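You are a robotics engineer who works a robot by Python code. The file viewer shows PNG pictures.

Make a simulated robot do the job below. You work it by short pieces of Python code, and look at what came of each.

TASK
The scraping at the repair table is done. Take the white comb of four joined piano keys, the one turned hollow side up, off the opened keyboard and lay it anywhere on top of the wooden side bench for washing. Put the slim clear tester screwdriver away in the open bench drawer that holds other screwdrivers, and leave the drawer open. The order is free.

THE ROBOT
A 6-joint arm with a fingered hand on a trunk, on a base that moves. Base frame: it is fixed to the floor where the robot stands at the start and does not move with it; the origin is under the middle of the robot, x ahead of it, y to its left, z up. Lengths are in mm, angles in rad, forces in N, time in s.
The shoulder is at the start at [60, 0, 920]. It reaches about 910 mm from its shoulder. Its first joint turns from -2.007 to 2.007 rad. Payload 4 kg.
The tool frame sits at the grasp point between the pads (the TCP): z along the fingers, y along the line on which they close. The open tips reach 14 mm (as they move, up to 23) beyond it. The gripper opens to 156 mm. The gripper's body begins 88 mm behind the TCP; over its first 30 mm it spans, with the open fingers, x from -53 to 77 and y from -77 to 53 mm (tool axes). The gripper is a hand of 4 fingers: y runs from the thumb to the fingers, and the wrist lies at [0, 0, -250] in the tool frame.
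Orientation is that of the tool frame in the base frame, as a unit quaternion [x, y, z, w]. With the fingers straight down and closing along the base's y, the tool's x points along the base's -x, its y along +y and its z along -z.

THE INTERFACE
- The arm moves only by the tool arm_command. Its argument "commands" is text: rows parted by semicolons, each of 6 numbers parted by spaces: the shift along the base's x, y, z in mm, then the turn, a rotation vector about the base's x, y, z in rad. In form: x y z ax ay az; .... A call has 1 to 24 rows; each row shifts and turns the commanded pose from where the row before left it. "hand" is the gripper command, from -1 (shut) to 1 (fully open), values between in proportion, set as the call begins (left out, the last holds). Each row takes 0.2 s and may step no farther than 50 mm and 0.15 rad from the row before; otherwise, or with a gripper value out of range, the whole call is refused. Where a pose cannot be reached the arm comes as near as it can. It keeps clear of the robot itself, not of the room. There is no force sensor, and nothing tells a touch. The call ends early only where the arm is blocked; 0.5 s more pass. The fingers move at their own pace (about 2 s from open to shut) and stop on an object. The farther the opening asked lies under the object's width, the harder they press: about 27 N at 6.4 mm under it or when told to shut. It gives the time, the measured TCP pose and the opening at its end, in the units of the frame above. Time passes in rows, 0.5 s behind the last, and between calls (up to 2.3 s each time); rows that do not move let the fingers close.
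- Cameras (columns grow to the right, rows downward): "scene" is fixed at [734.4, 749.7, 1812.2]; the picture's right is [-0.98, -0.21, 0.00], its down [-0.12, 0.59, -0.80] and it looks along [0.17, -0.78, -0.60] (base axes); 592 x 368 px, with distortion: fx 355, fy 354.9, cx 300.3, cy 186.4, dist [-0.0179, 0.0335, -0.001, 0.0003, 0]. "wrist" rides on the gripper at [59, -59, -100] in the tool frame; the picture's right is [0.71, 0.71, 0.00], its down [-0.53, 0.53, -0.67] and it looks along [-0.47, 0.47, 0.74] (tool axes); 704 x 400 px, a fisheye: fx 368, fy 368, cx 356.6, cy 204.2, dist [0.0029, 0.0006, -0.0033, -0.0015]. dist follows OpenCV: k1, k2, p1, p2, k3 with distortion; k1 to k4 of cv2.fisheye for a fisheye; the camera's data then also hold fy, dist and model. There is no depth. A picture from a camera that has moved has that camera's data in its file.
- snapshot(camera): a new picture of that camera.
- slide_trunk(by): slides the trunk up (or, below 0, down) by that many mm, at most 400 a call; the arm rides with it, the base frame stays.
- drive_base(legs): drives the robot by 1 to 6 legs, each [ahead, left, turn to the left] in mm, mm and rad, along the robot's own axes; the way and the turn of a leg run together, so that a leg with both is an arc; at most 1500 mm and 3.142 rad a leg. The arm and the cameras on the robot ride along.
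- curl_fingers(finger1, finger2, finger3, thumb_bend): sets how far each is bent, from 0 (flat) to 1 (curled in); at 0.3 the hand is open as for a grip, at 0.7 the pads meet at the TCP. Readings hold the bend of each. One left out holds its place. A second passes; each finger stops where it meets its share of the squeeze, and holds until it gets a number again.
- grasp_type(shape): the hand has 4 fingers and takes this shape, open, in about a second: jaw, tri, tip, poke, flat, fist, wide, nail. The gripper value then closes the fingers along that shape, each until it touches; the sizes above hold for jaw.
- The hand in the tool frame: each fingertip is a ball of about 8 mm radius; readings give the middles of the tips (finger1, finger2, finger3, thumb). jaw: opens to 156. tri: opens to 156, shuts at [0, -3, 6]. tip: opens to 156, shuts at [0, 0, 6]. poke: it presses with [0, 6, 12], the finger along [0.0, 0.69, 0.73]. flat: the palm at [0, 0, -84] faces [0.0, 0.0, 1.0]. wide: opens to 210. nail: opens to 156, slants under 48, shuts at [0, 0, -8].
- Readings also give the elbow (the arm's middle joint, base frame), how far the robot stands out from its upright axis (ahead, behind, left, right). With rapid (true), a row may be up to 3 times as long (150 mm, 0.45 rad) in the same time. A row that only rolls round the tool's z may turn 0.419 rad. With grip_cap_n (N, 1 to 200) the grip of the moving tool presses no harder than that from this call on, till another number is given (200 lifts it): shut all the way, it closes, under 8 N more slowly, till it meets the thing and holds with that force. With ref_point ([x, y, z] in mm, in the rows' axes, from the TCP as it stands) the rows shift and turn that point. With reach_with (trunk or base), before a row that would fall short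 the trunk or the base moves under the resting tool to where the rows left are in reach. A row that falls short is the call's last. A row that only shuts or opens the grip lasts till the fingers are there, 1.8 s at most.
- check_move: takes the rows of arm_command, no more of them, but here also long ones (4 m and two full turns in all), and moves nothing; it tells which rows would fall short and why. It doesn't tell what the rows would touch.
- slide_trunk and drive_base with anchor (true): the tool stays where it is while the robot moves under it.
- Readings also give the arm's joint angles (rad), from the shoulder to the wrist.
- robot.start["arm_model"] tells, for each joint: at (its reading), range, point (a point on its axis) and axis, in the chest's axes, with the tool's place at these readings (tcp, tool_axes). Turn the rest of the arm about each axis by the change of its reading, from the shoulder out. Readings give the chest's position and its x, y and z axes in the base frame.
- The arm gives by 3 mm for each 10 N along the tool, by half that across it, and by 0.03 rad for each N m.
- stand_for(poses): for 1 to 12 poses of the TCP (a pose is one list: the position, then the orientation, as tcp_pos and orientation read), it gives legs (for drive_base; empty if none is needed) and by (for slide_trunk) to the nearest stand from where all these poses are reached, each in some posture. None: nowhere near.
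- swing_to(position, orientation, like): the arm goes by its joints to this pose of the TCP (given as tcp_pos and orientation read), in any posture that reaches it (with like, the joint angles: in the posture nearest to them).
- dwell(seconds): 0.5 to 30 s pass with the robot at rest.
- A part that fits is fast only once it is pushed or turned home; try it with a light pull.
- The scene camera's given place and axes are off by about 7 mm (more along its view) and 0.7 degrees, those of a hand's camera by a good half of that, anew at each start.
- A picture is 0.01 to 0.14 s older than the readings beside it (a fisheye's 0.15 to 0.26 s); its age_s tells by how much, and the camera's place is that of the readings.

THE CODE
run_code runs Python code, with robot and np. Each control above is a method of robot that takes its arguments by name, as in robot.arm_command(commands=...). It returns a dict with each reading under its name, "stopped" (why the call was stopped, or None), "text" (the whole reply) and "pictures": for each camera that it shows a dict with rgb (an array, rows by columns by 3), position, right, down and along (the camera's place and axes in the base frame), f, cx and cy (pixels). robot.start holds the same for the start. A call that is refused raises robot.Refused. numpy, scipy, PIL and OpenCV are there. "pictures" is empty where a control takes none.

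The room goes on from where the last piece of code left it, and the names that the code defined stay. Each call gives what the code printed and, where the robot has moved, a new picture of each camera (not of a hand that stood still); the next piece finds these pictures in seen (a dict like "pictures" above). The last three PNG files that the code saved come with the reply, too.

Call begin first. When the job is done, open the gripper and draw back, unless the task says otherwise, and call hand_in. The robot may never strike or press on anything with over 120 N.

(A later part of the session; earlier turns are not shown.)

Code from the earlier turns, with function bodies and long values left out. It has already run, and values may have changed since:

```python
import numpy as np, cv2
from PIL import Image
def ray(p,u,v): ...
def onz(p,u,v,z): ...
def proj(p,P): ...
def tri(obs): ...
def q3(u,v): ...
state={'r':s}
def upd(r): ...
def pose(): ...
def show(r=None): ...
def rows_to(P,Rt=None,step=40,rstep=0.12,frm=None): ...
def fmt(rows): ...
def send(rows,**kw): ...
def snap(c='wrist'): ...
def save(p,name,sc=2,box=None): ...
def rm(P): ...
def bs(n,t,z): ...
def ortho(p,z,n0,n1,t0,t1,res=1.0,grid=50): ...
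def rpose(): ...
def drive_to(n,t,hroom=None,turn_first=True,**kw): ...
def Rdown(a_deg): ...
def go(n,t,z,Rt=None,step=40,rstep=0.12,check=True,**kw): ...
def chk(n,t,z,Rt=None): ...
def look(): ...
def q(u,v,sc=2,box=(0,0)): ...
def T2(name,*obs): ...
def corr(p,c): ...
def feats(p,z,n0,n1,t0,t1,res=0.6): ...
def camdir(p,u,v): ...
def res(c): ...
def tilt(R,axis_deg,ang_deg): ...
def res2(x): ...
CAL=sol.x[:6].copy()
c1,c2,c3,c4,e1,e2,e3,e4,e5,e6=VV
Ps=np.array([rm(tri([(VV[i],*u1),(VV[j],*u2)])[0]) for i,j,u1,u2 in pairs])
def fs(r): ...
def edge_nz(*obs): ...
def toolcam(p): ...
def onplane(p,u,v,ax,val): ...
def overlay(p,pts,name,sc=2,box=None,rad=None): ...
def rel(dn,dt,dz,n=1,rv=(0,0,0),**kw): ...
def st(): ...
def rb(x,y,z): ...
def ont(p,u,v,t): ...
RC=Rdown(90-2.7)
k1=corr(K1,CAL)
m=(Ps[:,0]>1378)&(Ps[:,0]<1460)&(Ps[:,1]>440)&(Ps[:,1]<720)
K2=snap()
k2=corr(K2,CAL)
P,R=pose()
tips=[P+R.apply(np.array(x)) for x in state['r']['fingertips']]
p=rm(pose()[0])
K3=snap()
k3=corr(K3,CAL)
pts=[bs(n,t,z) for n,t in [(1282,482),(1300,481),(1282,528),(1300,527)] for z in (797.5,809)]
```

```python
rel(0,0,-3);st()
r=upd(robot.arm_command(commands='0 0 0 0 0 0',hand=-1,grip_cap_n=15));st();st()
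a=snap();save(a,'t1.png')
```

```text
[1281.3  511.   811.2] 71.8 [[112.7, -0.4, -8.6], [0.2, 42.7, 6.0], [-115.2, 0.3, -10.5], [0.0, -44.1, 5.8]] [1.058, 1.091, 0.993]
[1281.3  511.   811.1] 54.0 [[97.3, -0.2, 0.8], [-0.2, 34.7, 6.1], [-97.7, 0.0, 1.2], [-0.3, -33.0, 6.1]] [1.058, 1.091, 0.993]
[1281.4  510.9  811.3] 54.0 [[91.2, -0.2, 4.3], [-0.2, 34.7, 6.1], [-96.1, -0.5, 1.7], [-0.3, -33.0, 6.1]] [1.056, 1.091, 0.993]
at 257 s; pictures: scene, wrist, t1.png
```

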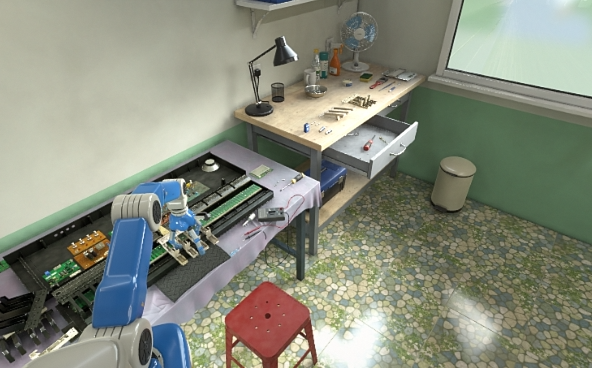

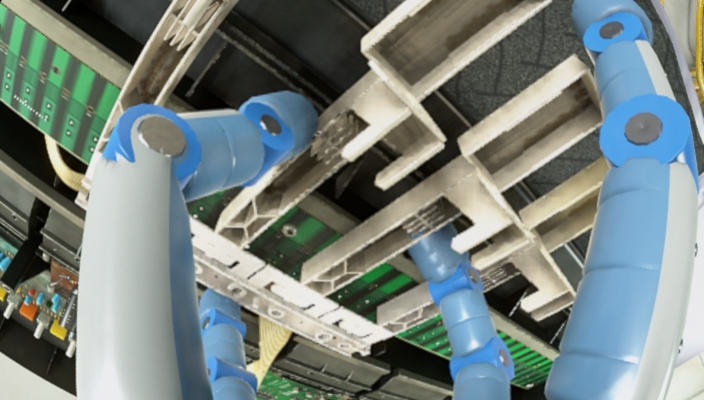

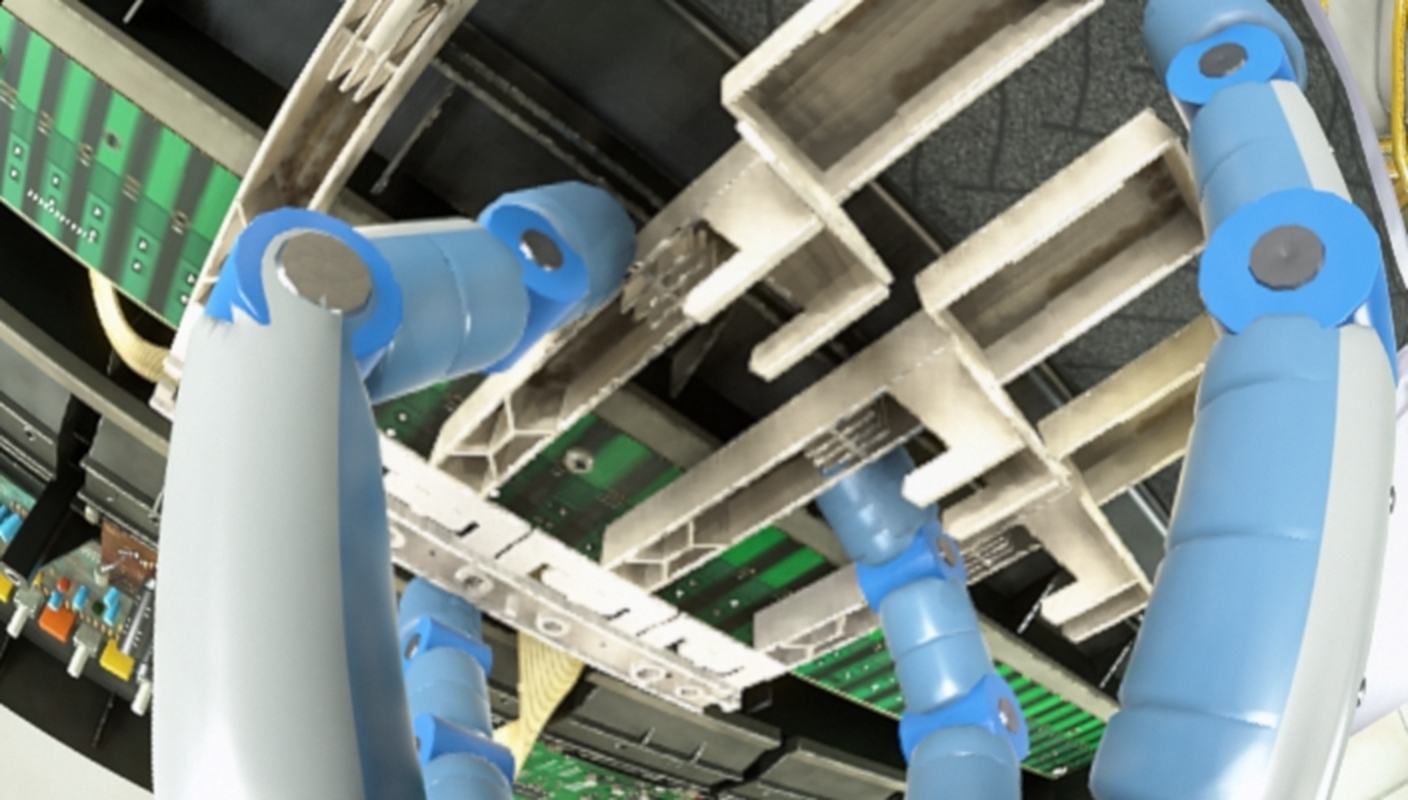

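```python
for i in range(3):
    upd(robot.dwell(seconds=1.5));r=st();print(r['bend'])
a=snap();save(a,'t1.png')
```

```text
[1281.3  511.   811.1] 54.0 [[89.6, -0.3, 5.0], [-0.2, 34.7, 6.1], [-95.8, 0.9, 2.2], [-0.3, -33.0, 6.1]] [1.058, 1.091, 0.993]
[0.27, 0.56, 0.22, 0.57]
[1281.3  511.   811.2] 54.0 [[89.6, -0.3, 5.0], [-0.2, 34.7, 6.1], [-95.8, 0.9, 2.2], [-0.3, -33.0, 6.1]] [1.058, 1.091, 0.993]
[0.27, 0.56, 0.22, 0.57]
[1281.3  511.   811.2] 54.6 [[89.6, -0.3, 5.0], [-0.2, 34.7, 6.1], [-95.8, 0.9, 2.2], [-0.3, -33.0, 6.1]] [1.056, 1.091, 0.993]
[0.27, 0.56, 0.22, 0.57]
at 263 s; pictures: scene, wrist, t1.png
```

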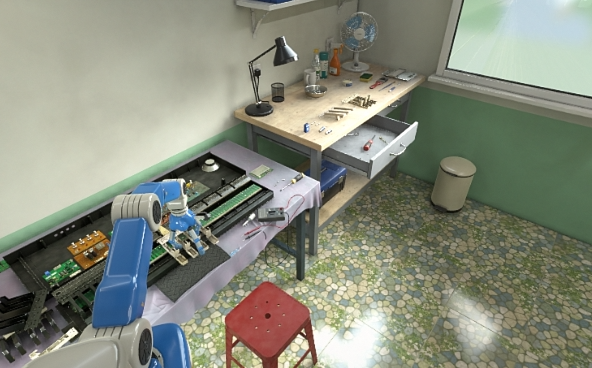

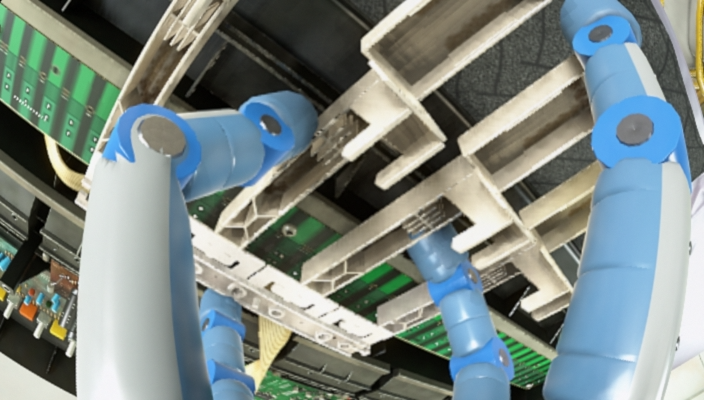

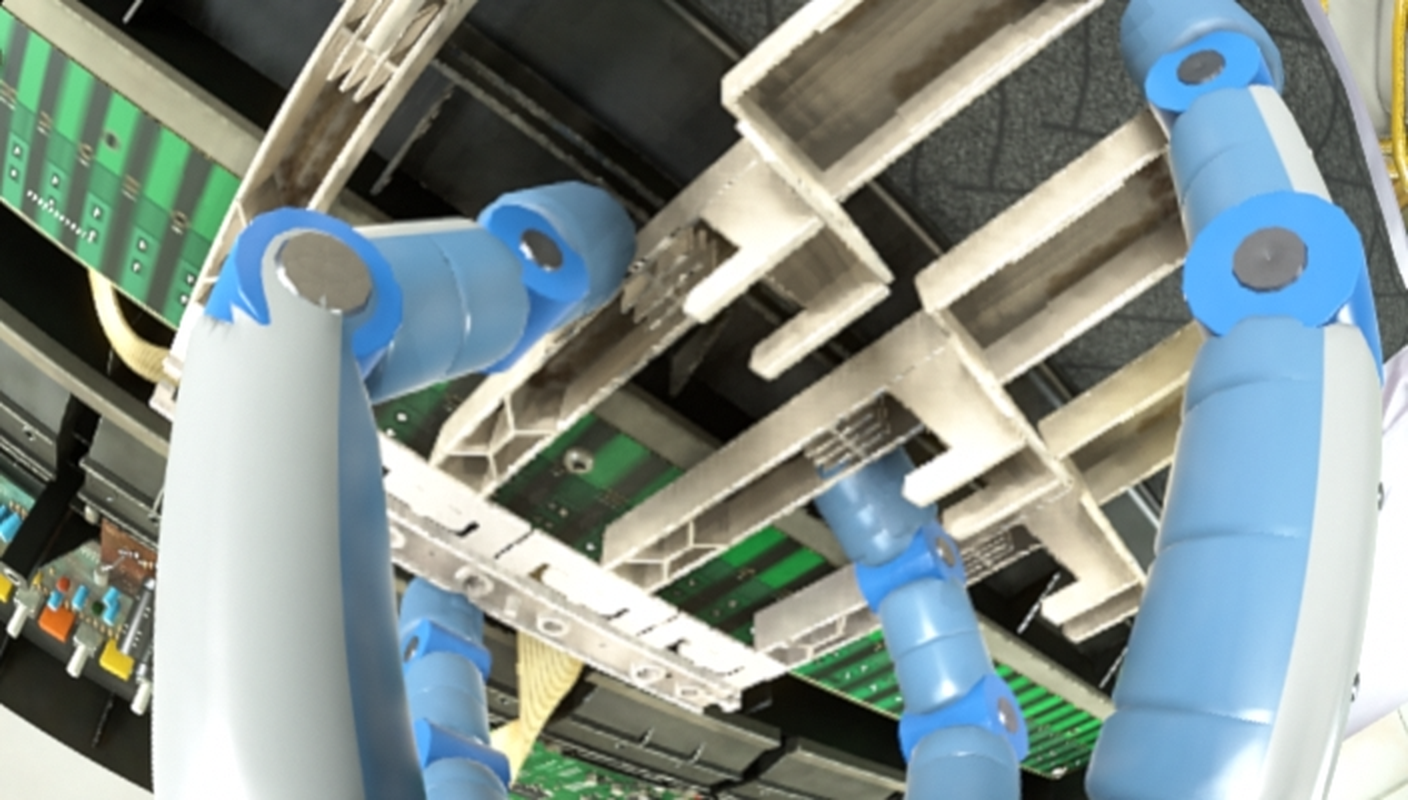

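```python
rel(0,0,25,6);st();b=snap()
upd(robot.dwell(seconds=4));st();c=snap()
save(b,'t1.png');save(c,'t2.png');save(snap('scene'),'t3.png',7,(110,180,260,300))
```

```text
[1280.5  512.5  834.8] 54.6 [[89.6, -0.3, 5.0], [-0.2, 34.7, 6.1], [-95.8, 0.9, 2.2], [-0.3, -33.0, 6.1]] [1.009, 1.107, 1.025]
[1280.4  512.5  834.8] 54.1 [[89.6, -0.3, 5.0], [0.0, 34.7, 5.1], [-95.8, 0.9, 2.2], [-0.3, -33.0, 6.1]] [1.009, 1.107, 1.025]
at 270 s; pictures: scene, wrist, t1.png, t2.png, t3.png
```

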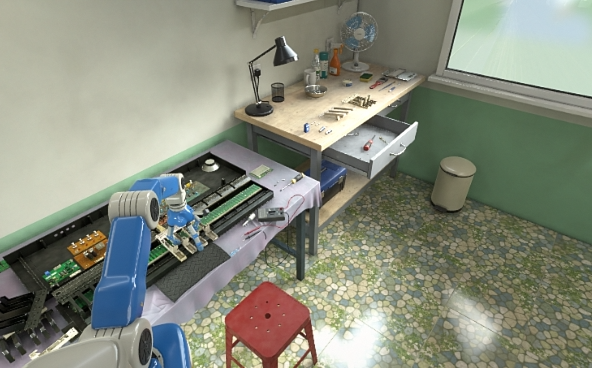

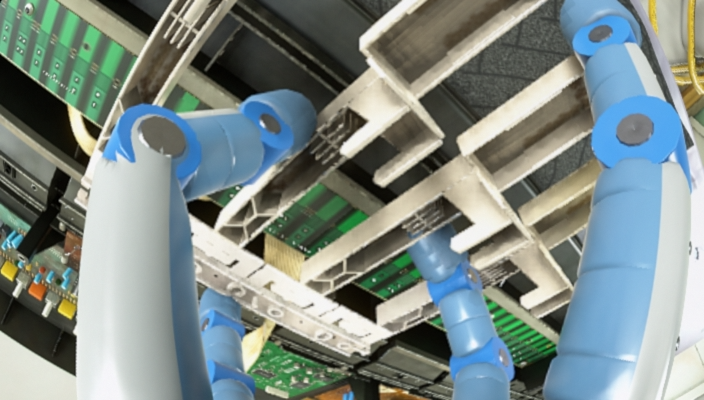

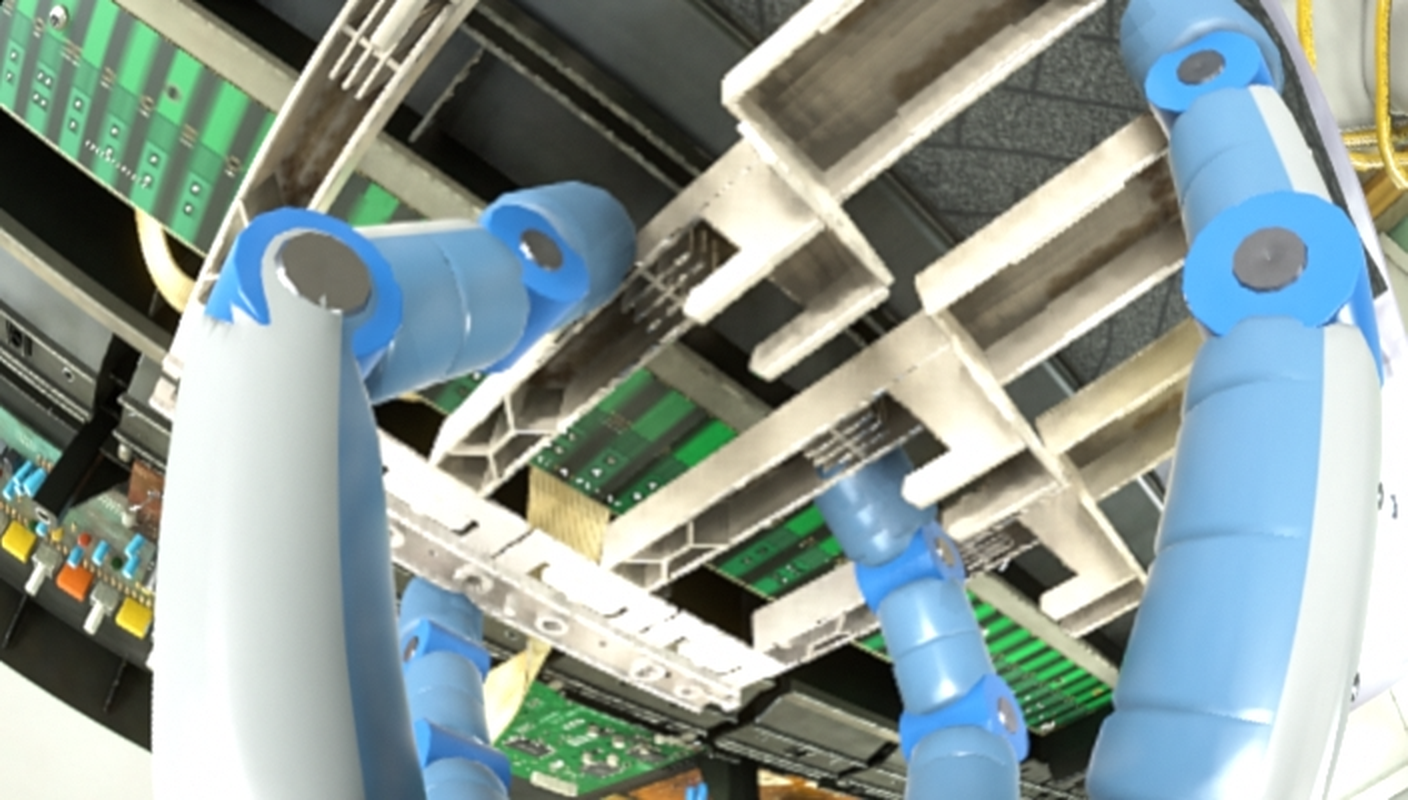

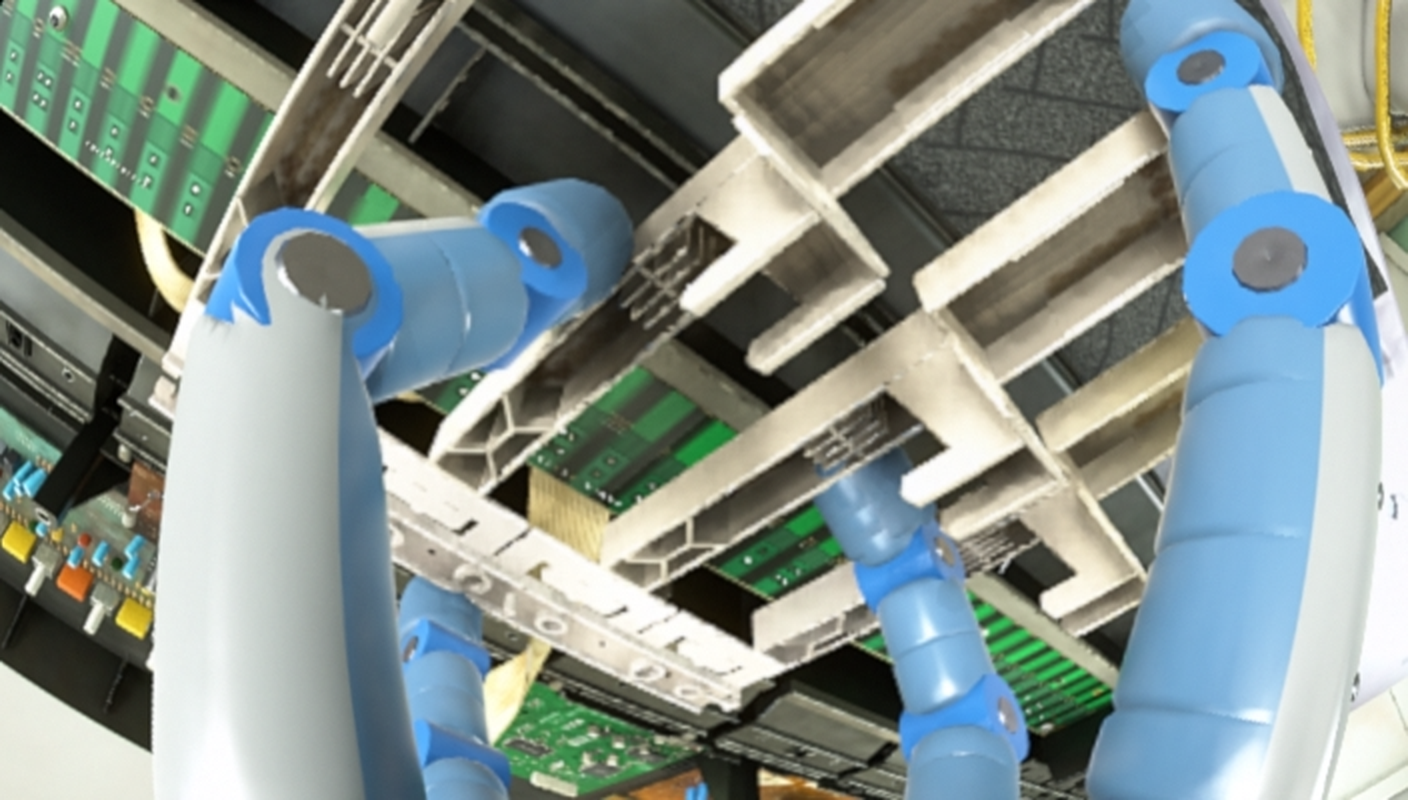

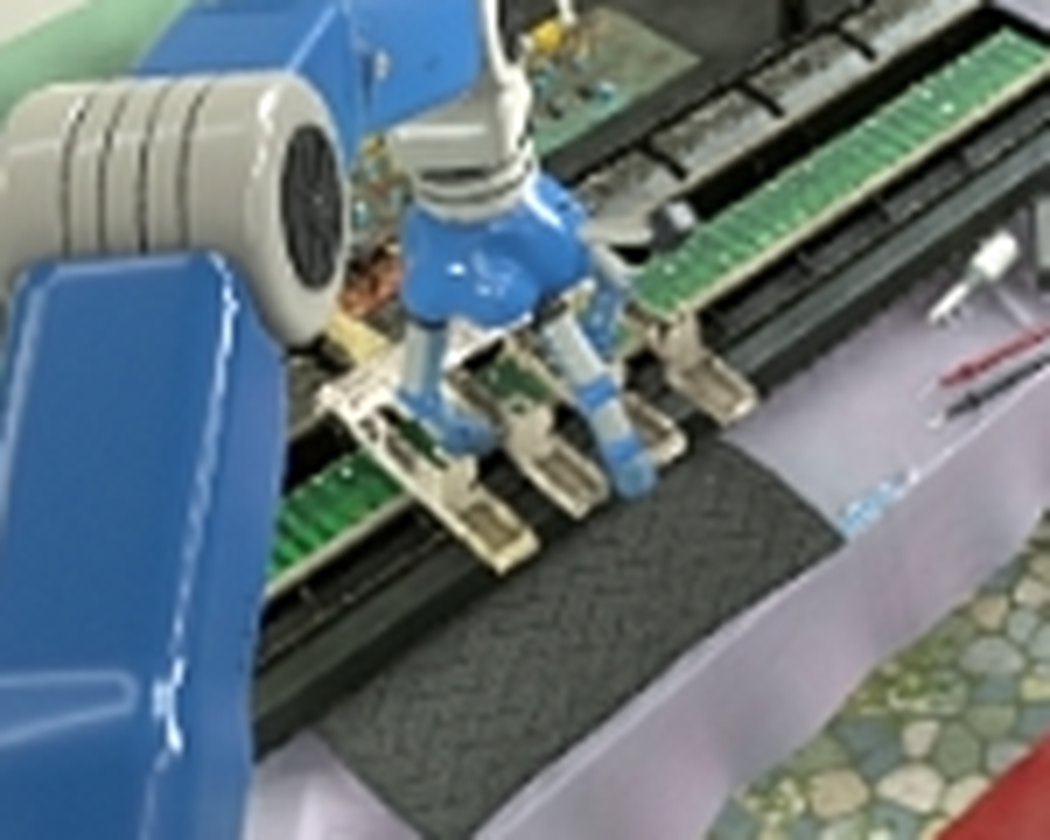

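```python
ims=[c]
for i in range(2):
    upd(robot.dwell(seconds=10));st();ims.append(snap())
def flow(a,b,pts):
    ga,gb=[cv2.cvtColor(x['rgb'],cv2.COLOR_RGB2GRAY) for x in (a,b)]
    p=np.array(pts,np.float32).reshape(-1,1,2);p2,s_,e=cv2.calcOpticalFlowPyrLK(ga,gb,p,None,winSize=(15,15),maxLevel=2)
    return (p2-p).reshape(-1,2)
PT=[(236,290),(275,312),(340,275),(245,222),(425,220),(333,137),(270,124)]
for x in [b]+ims: print(flow(a,x,PT).tolist().__repr__()[:0],np.round(flow(a,x,PT),1).ravel())
```

```text
[1280.4  512.5  834.8] 54.1 [[89.6, -0.3, 5.0], [0.0, 34.7, 5.1], [-95.8, 0.9, 2.2], [-0.3, -33.0, 6.1]] [1.009, 1.107, 1.025]
[1280.4  512.5  834.8] 54.1 [[89.6, -0.3, 5.0], [0.0, 34.7, 5.1], [-95.8, 0.9, 2.2], [-0.3, -33.0, 6.1]] [1.009, 1.107, 1.025]
 [-0.  -0.3 -0.5 -0.4 -0.4 -0.1 -0.1  0.1 -0.1  0.2  0.9 -0.4  0.1  0.1]
 [  0.3  -1.   -0.6  -0.6  -1.2  -0.1  -0.8  -1.   -1.2   0.1  25.5 -13.3
  -1.2  -1.9]
 [ -0.3  -0.8  -0.7  -0.7  -1.4  -0.2  -0.8  -1.   -1.2   0.1  25.4 -12.8
  -0.9  -1.5]
 [ -0.3  -0.8  -0.7  -0.7  -1.4  -0.1  -0.8  -1.   -1.3   0.1  25.5 -12.8
  -1.   -1.6]
at 291 s; pictures: scene, wrist
```

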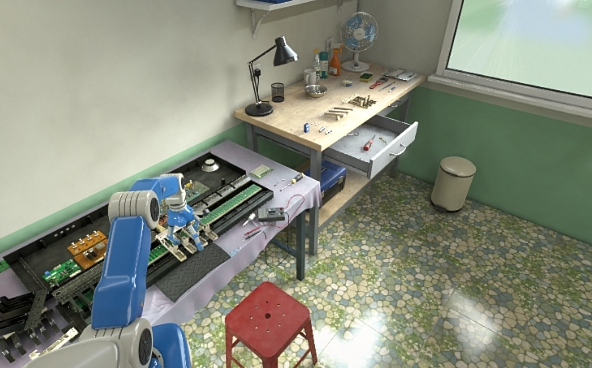

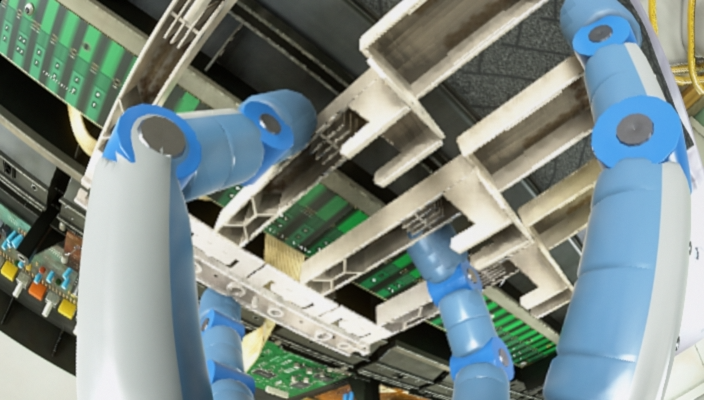

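```python
rel(0,0,110,6)
go(1200,730,1000,Rdown(60),step=20,rstep=0.06)
upd(robot.slide_trunk(by=60));st()
drive_to(380,962);st();print(np.round(flow(c,snap(),PT),1).ravel())
drive_to(370,-500);st();print(np.round(flow(c,snap(),PT),1).ravel())
drive_to(620,-520,0);st();print(np.round(flow(c,snap(),PT),1).ravel())
show()
```

```text
tcp [1198.2  729.8  998.9] err 2.1 rot err 0.005 w 53.6 [0.014, 0.152, 0.0, 1.976, 0.005, 1.016, -1.597]
[1197.8  730.9 1058.4] 53.6 [[89.6, -0.3, 5.0], [0.4, 36.2, 6.1], [-95.8, 0.9, 2.2], [-0.3, -33.0, 6.1]] [0.15, 1.974, 1.018]
base room [378.9 962.5   0. ] -30.825129378038284
[ 775.5  725.1 1057.7] 53.7 [[89.6, -0.3, 5.0], [0.2, 35.4, 5.8], [-95.8, 0.9, 2.2], [-0.3, -33.0, 6.1]] [0.154, 1.974, 1.016]
[  68.  -201.4  109.6  -27.3  -18.2   10.2  -16.1   26.6    0.7    0.3
   28.4   -8.1 -245.6  -32.7]
base room [ 376. -519.    0.] -29.679213787776643
[ 772.9 -751.5 1057. ] 53.9 [[89.6, -0.3, 5.0], [0.2, 35.4, 5.8], [-95.8, 0.9, 2.2], [-0.3, -33.0, 6.1]] [0.154, 1.974, 1.016]
[  -0.1   -0.3   -0.7   83.5  112.   -26.5    1.2   -1.7  256.6 -166.2
 -110.8   83.4 -140.5  -33.6]
base room [ 618.6 -517.     0. ] -0.34377467707849424
[1075.7 -526.5 1057.6] 53.8 [[89.6, -0.3, 5.0], [0.2, 34.8, 5.3], [-95.3, -0.5, 2.4], [-0.3, -33.0, 6.1]] [0.154, 1.974, 1.014]
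[  -0.9   -1.1    0.2   -2.4   58.6  -24.9    1.    -1.6  106.1  -93.
  -97.2   82.3  153.2 -120.3]
{'t': 329.5, 'tcp_pos': [719.7, -957.3, 1057.6], 'orientation': [0.231, 0.973, 0.002, 0.0], 'gripper_width': 53.8, 'joint angles': [0.014, 0.154, 0.0, 1.974, 0.005, 1.014, -1.6], 'robot x, y, heading': [316.5, -741.3, -0.477], 'trunk travel left (down, up)': [-716.0, 274.0], 'elbow': [438.0, -810.1, 1458.9], 'stands out': [565.0, 322.0, 372.0, 372.0]}
at 330 s; pictures: scene, wrist
```

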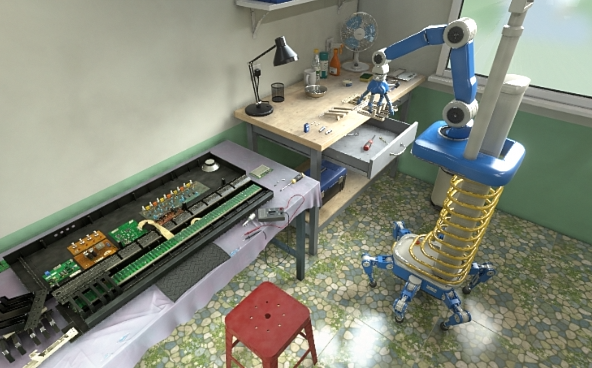

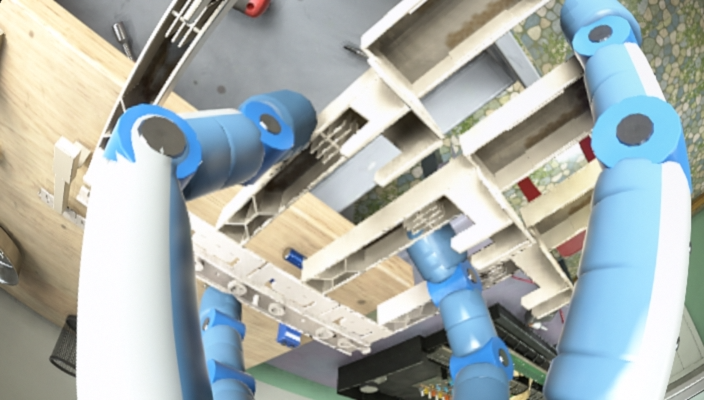

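```python
go(1076,-570,1020,Rdown(90),step=20);st()
drive_to(800,-520)
Sx=snap('scene');save(Sx,'t1.png',5,(260,20,500,320))
show()
```

```text
tcp [1077.3 -569.  1020.4] err 1.7 rot err 0.011 w 53.8 [0.12, 0.225, 0.0, 2.004, 0.007, 0.915, -1.709]
[1077.3 -569.2 1020. ] 53.8 [[89.6, -0.3, 5.0], [0.2, 34.8, 5.3], [-95.3, -0.5, 2.4], [-0.3, -33.0, 6.1]] [0.225, 2.004, 0.913]
base room [ 795.4 -521.7    0. ] -0.2291831180523295
{'t': 334.1, 'tcp_pos': [862.7, -1083.2, 1018.6], 'orientation': [0.231, 0.973, 0.002, 0.0], 'gripper_width': 53.8, 'joint angles': [0.122, 0.225, 0.0, 2.004, 0.007, 0.915, -1.709], 'robot x, y, heading': [472.1, -825.8, -0.475], 'trunk travel left (down, up)': [-716.0, 274.0], 'elbow': [613.1, -914.2, 1452.7], 'stands out': [567.0, 323.0, 372.0, 372.0]}
at 334 s; pictures: scene, wrist, t1.png
```

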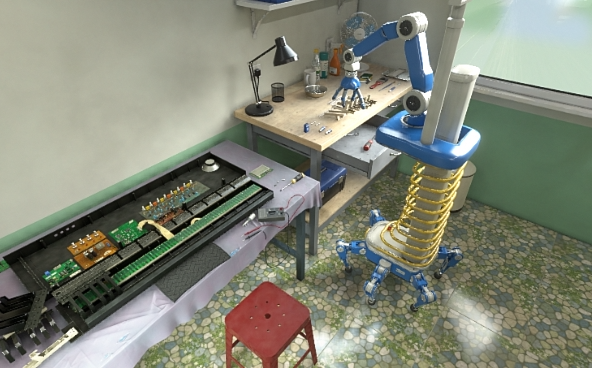

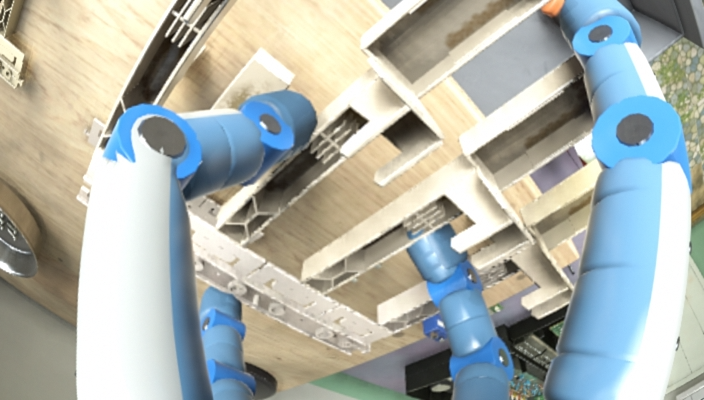

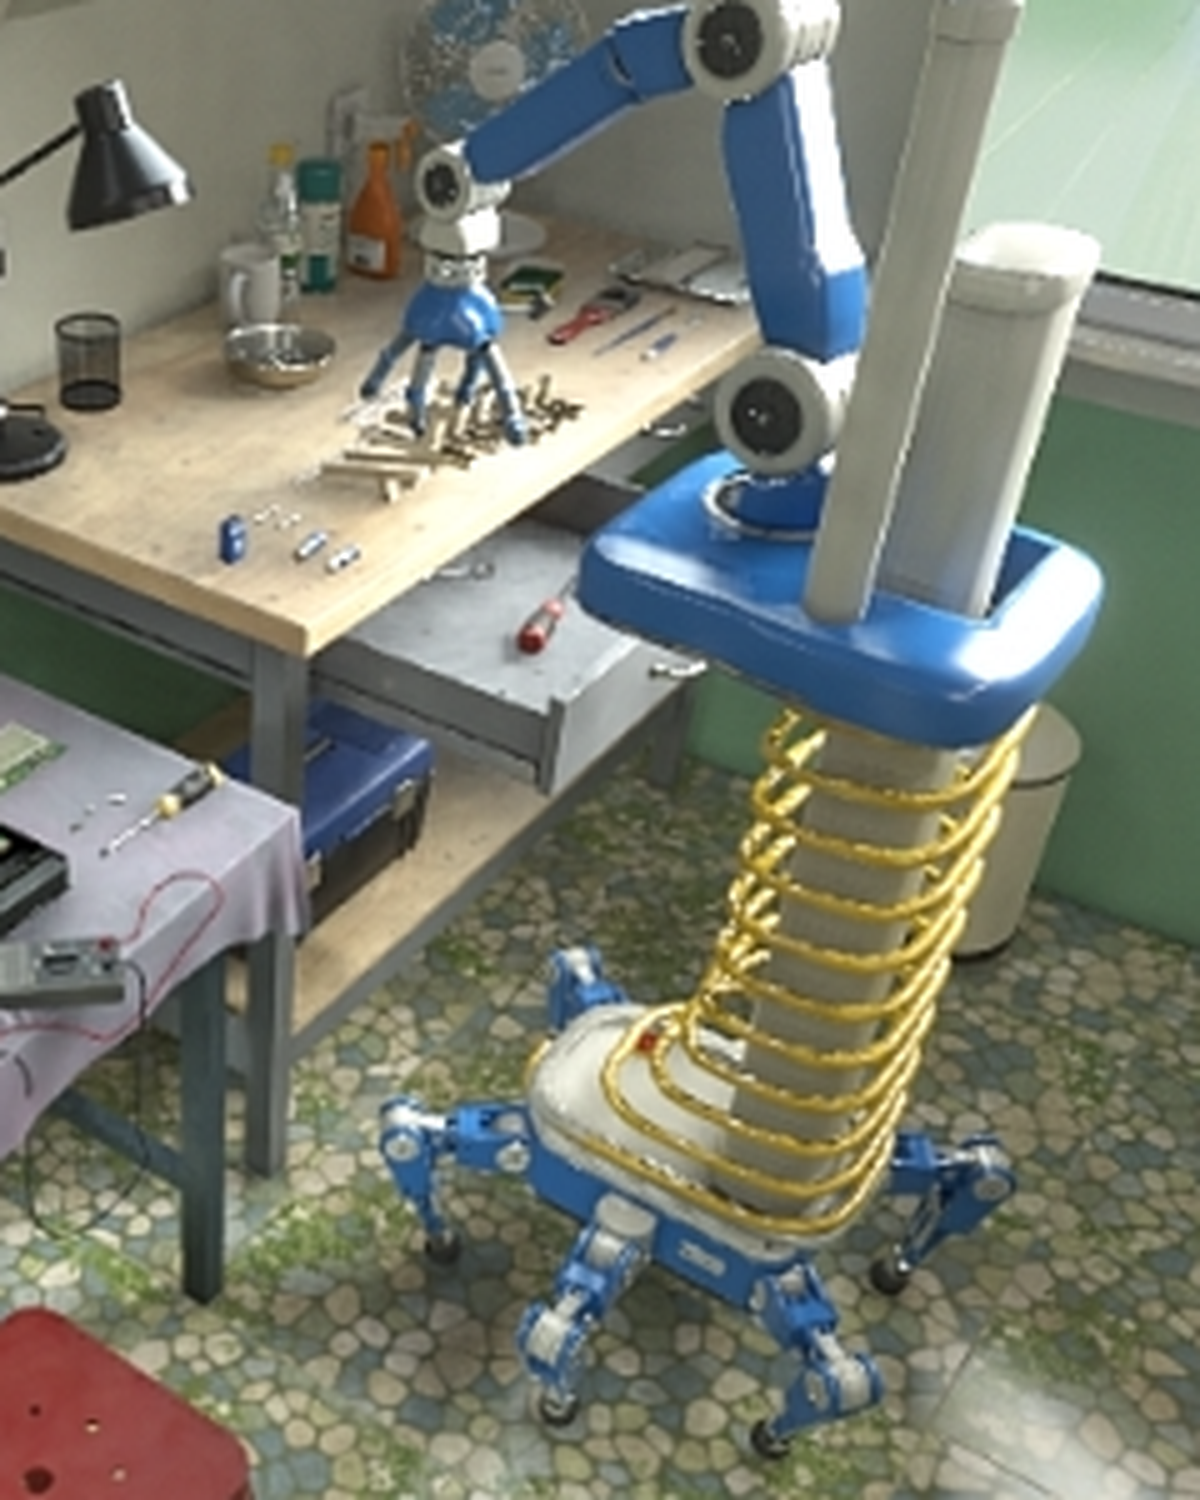

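```python
chk(1560-72,-595,912,Rdown(90))
drive_to(868,-522)
chk(1560,-595,990,Rdown(90));chk(1560,-595,912,Rdown(90))
show()
```

```text
every row is in reach
fingertips at the last pose, as now bent (base frame): [[974.0, -1164.0, 908.0], [1071.0, -1174.0, 908.0], [1139.0, -1248.0, 911.0], [1040.0, -1234.0, 907.0]]
base room [ 870. -522.    0.] -0.6302535746439061
every row is in reach
fingertips at the last pose, as now bent (base frame): [[1040.0, -1196.0, 984.0], [1136.0, -1206.0, 984.0], [1205.0, -1280.0, 987.0], [1106.0, -1267.0, 983.0]]
every row is in reach
fingertips at the last pose, as now bent (base frame): [[1040.0, -1196.0, 906.0], [1136.0, -1206.0, 906.0], [1205.0, -1280.0, 909.0], [1106.0, -1267.0, 905.0]]
{'t': 336.3, 'tcp_pos': [923.6, -1116.2, 1020.4], 'orientation': [0.231, 0.973, 0.002, 0.0], 'gripper_width': 53.8, 'joint angles': [0.12, 0.225, 0.0, 2.004, 0.007, 0.915, -1.707], 'robot x, y, heading': [538.4, -860.0, -0.482], 'trunk travel left (down, up)': [-716.0, 274.0], 'elbow': [680.0, -948.3, 1453.7], 'stands out': [567.0, 327.0, 373.0, 372.0]}
at 336 s; pictures: scene, wrist
```

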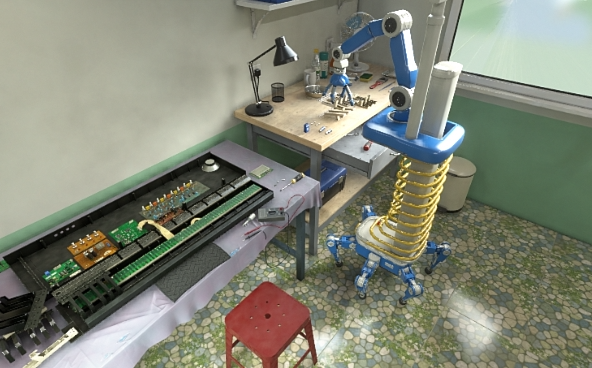

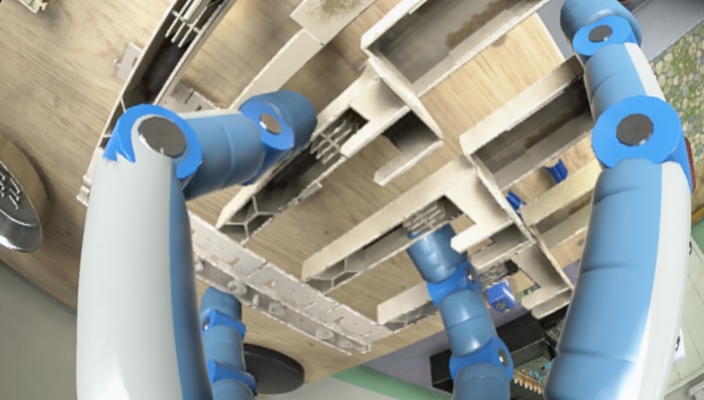

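```python
go(1430,-590,1000,Rdown(90),step=20);st()
go(1562,-590,960,Rdown(90),step=15);st()
L1=snap();save(L1,'t1.png');save(snap('scene'),'t2.png',7,(235,20,395,150))
l1=corr(L1,CAL)
Image.fromarray(ortho(l1,899,1380,1800,-820,-380,0.5,50)).save('o1.png')
```

```text
tcp [1431.7 -587.4  998.4] err 3.5 rot err 0.004 w 53.3 [0.119, 0.545, 0.0, 1.595, -0.002, 1.002, -1.691]
[1431.6 -587.4  998.5] 53.3 [[89.6, -0.3, 5.0], [-0.2, 34.6, 5.9], [-95.3, -0.5, 2.4], [-0.3, -33.0, 6.1]] [0.543, 1.597, 1.0]
tcp [1559.1 -590.3  958.5] err 3.3 rot err 0.005 w 53.3 [0.098, 1.073, 0.0, 0.796, -0.002, 1.276, -1.681]
[1558.9 -590.4  958.6] 53.3 [[89.6, -0.3, 5.0], [-0.2, 34.6, 5.9], [-95.3, -0.5, 2.4], [-0.3, -33.0, 6.1]] [1.072, 0.799, 1.272]
at 342 s; pictures: scene, wrist, t1.png, t2.png, o1.png
```

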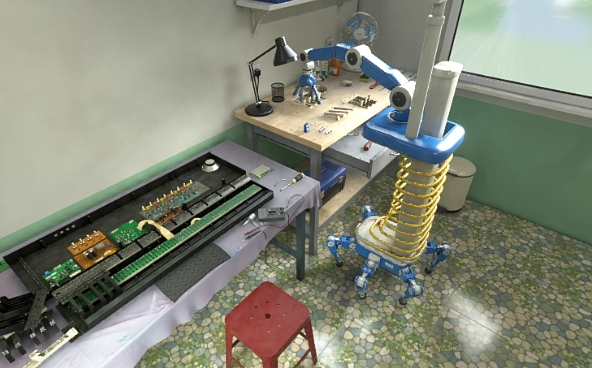

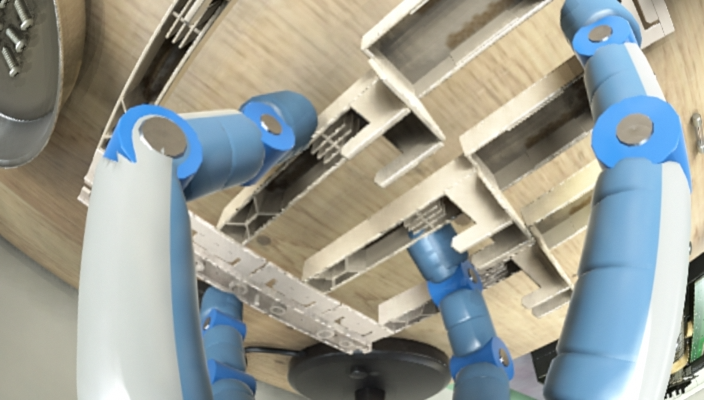

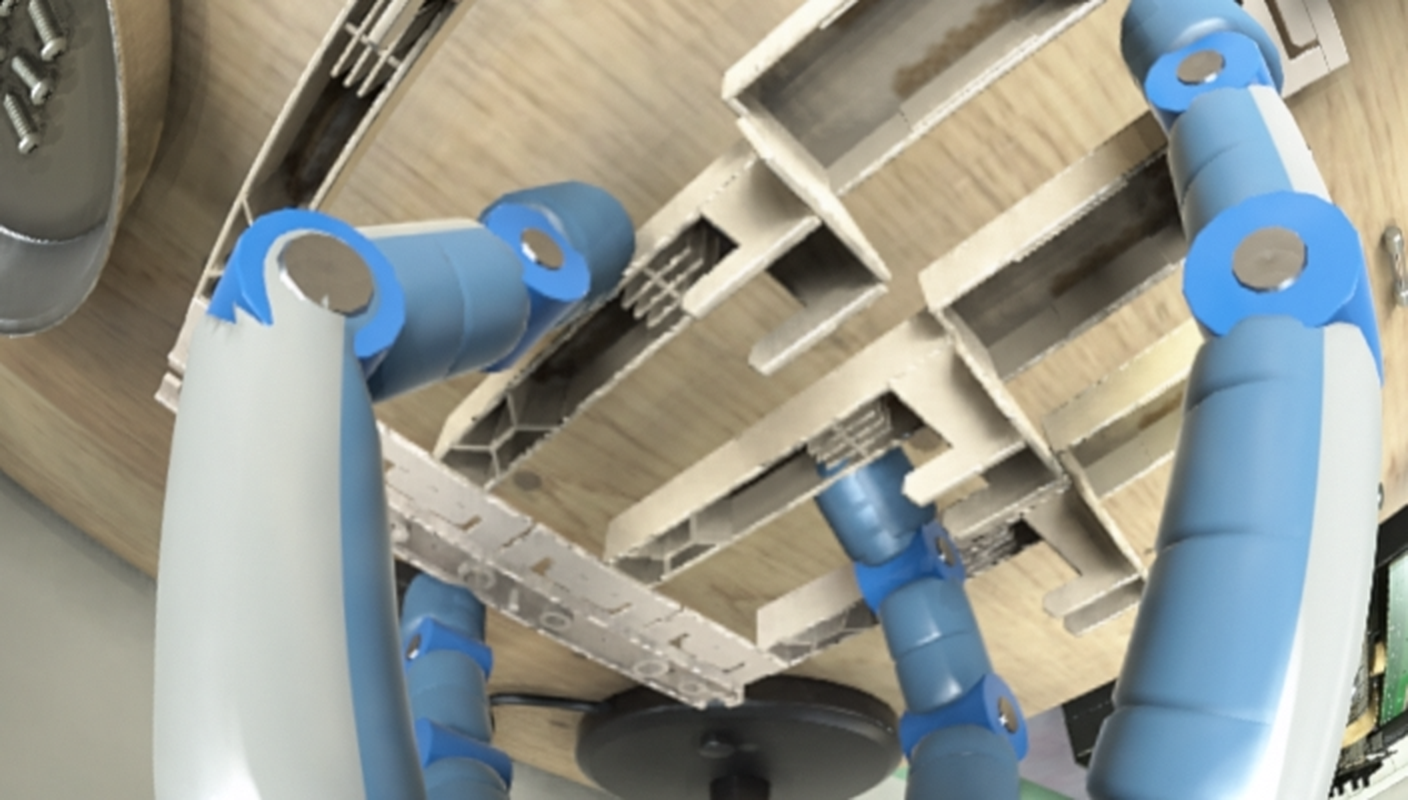

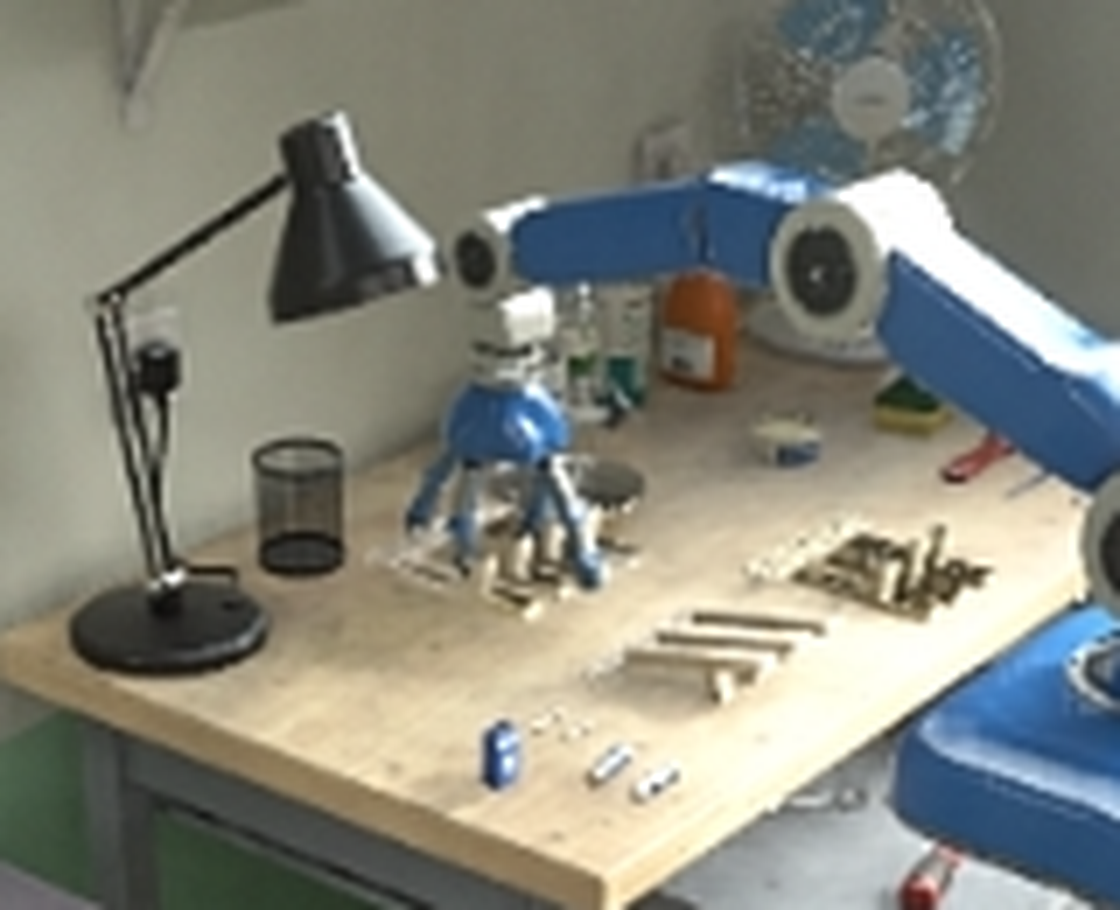

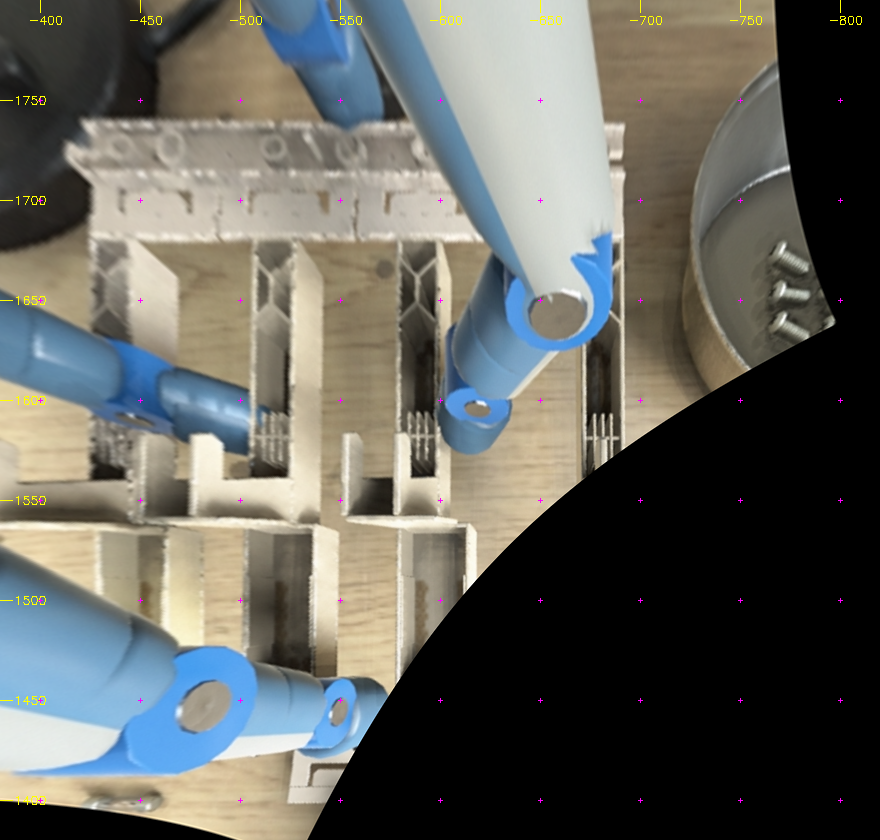

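```python
rel(5,4,-38,6);st();m0=snap()
PT2=[(236,290),(275,312),(340,275),(245,222),(425,220),(462,155),(365,45),(440,138)]
for i in range(4):
    rel(0,0,-2);st();m=snap();print(np.round(flow(m0,m,PT2),1).ravel())
    if pose()[0][2]<913.5:break
save(m,'t1.png')
```

```text
[1564.1 -588.2  922.6] 53.3 [[89.6, -0.3, 5.0], [-0.2, 34.6, 5.9], [-95.3, -0.5, 2.4], [-0.3, -33.0, 6.1]] [1.141, 0.773, 1.227]
[1563.4 -588.1  920.4] 53.3 [[89.6, -0.3, 5.0], [-0.2, 34.6, 5.9], [-95.3, -0.5, 2.4], [-0.3, -33.0, 6.1]] [1.145, 0.775, 1.223]
[-0.2  0.5 -0.4 -0.3  0.6 -0.4  0.  -0.  -0.3  0.1 -0.4  0.2  0.   0.2
 -0.  -0.1]
[1566.6 -587.7  917.2] 53.3 [[89.6, -0.3, 5.0], [-0.2, 34.6, 5.9], [-95.3, -0.5, 2.4], [-0.3, -33.0, 6.1]] [1.154, 0.764, 1.223]
[-0.   0.3 -0.2 -0.2  0.3 -0.2  0.  -0.  -0.2  0.1 -0.2  0.2  0.   0.1
 -0.  -0.1]
[1564.3 -586.8  916.8] 53.3 [[89.6, -0.3, 5.0], [-0.2, 34.6, 5.9], [-95.3, -0.5, 2.4], [-0.3, -33.0, 6.1]] [1.157, 0.764, 1.222]
[-0.1  0.3 -0.3 -0.1  0.3 -0.2  0.   0.  -0.1  0.1 -0.2  0.1 -0.   0.1
  0.  -0.1]
[1564.8 -586.8  914.5] 53.3 [[89.6, -0.3, 5.0], [-0.2, 34.6, 5.9], [-95.3, -0.5, 2.4], [-0.3, -33.0, 6.1]] [1.159, 0.763, 1.22]
[ -0.    1.2 -16.6  -8.9   0.8  -0.5  -0.    0.4  -0.3   0.3  -0.3   0.5
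   0.    0.3   0.9  -0.7]
at 348 s; pictures: scene, wrist, t1.png
```

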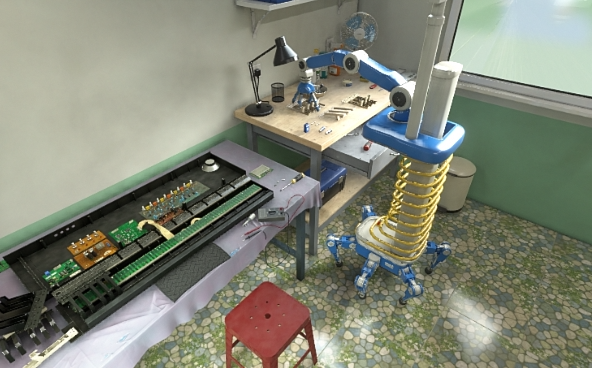

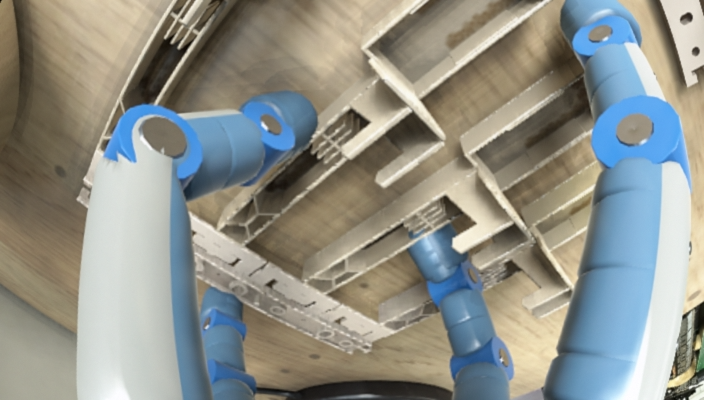

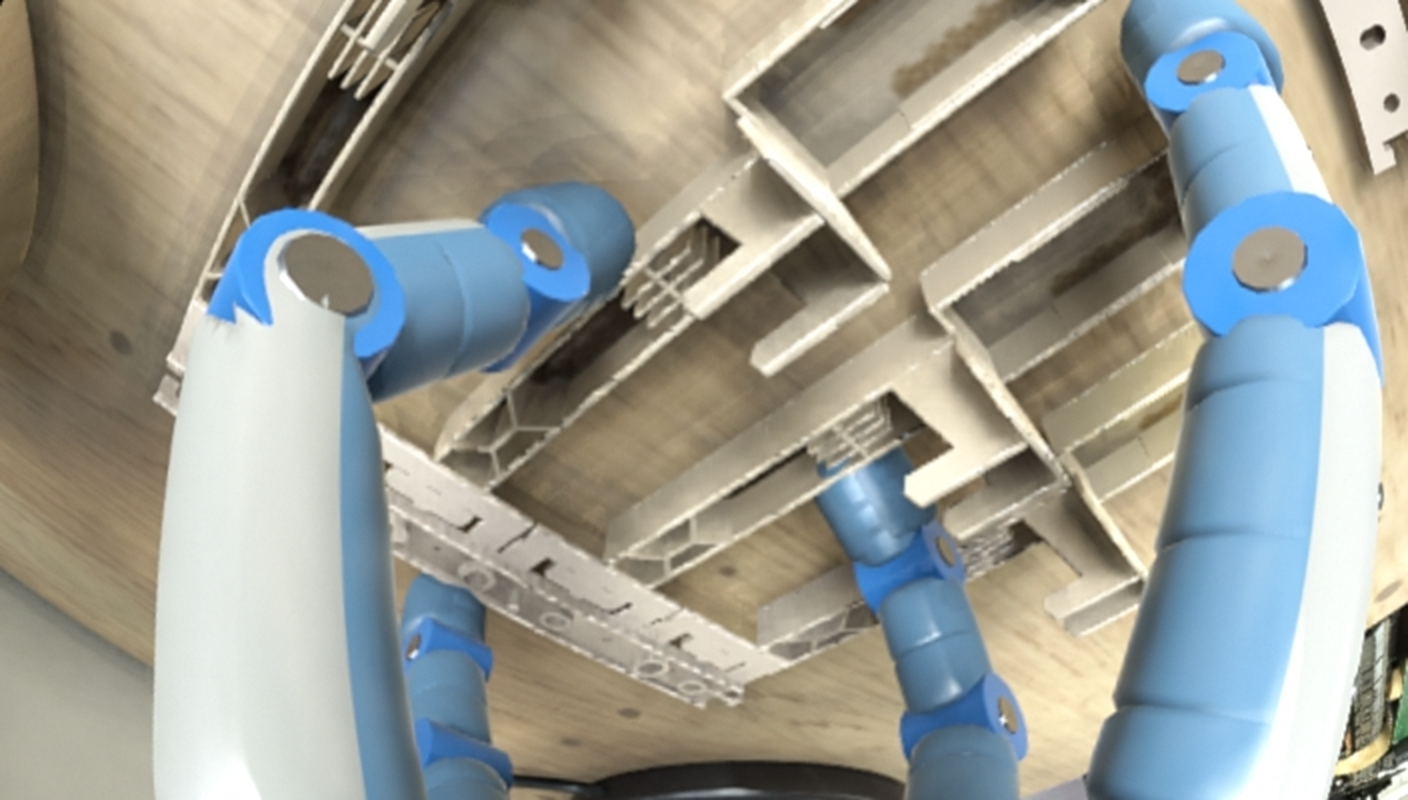

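```python
rel(0,0,-2);st();m=snap();print(np.round(flow(m0,m,PT2),1).ravel());save(m,'t1.png')
r=upd(robot.arm_command(commands='0 0 0 0 0 0; 0 0 0 0 0 0; 0 0 0 0 0 0',hand=-0.1));st();st()
m2=snap();print(np.round(flow(m,m2,PT2),1).ravel());save(m2,'t2.png')
```

```text
[1565.2 -586.6  914.4] 53.4 [[89.6, -0.3, 5.0], [-0.2, 34.6, 5.9], [-95.3, -0.5, 2.4], [-0.3, -33.0, 6.1]] [1.164, 0.756, 1.222]
[ 0.2  0.7 -0.1  0.1  0.5 -0.1  0.1  0.  -0.   0.1 -0.   0.1 -0.4  0.1
  0.9 -1. ]
[1566.4 -588.1  915.9] 73.4 [[114.5, 0.4, -10.6], [-0.5, 44.2, 6.2], [-112.9, 0.0, -8.7], [0.1, -46.4, 6.7]] [1.164, 0.752, 1.223]
[1566.4 -588.6  916. ] 72.5 [[114.5, 0.4, -10.6], [-0.5, 44.4, 5.8], [-114.5, 0.2, -11.3], [-0.4, -45.6, 7.5]] [1.164, 0.752, 1.223]
[ 13.3  54.  -90.7 -18.3  -1.3  -4.9  -1.7  -4.7  -1.8  -7.4  -2.9  -9.3
  -2.4  -8.5  -1.7 -13.3]
at 352 s; pictures: scene, wrist, t1.png, t2.png
```

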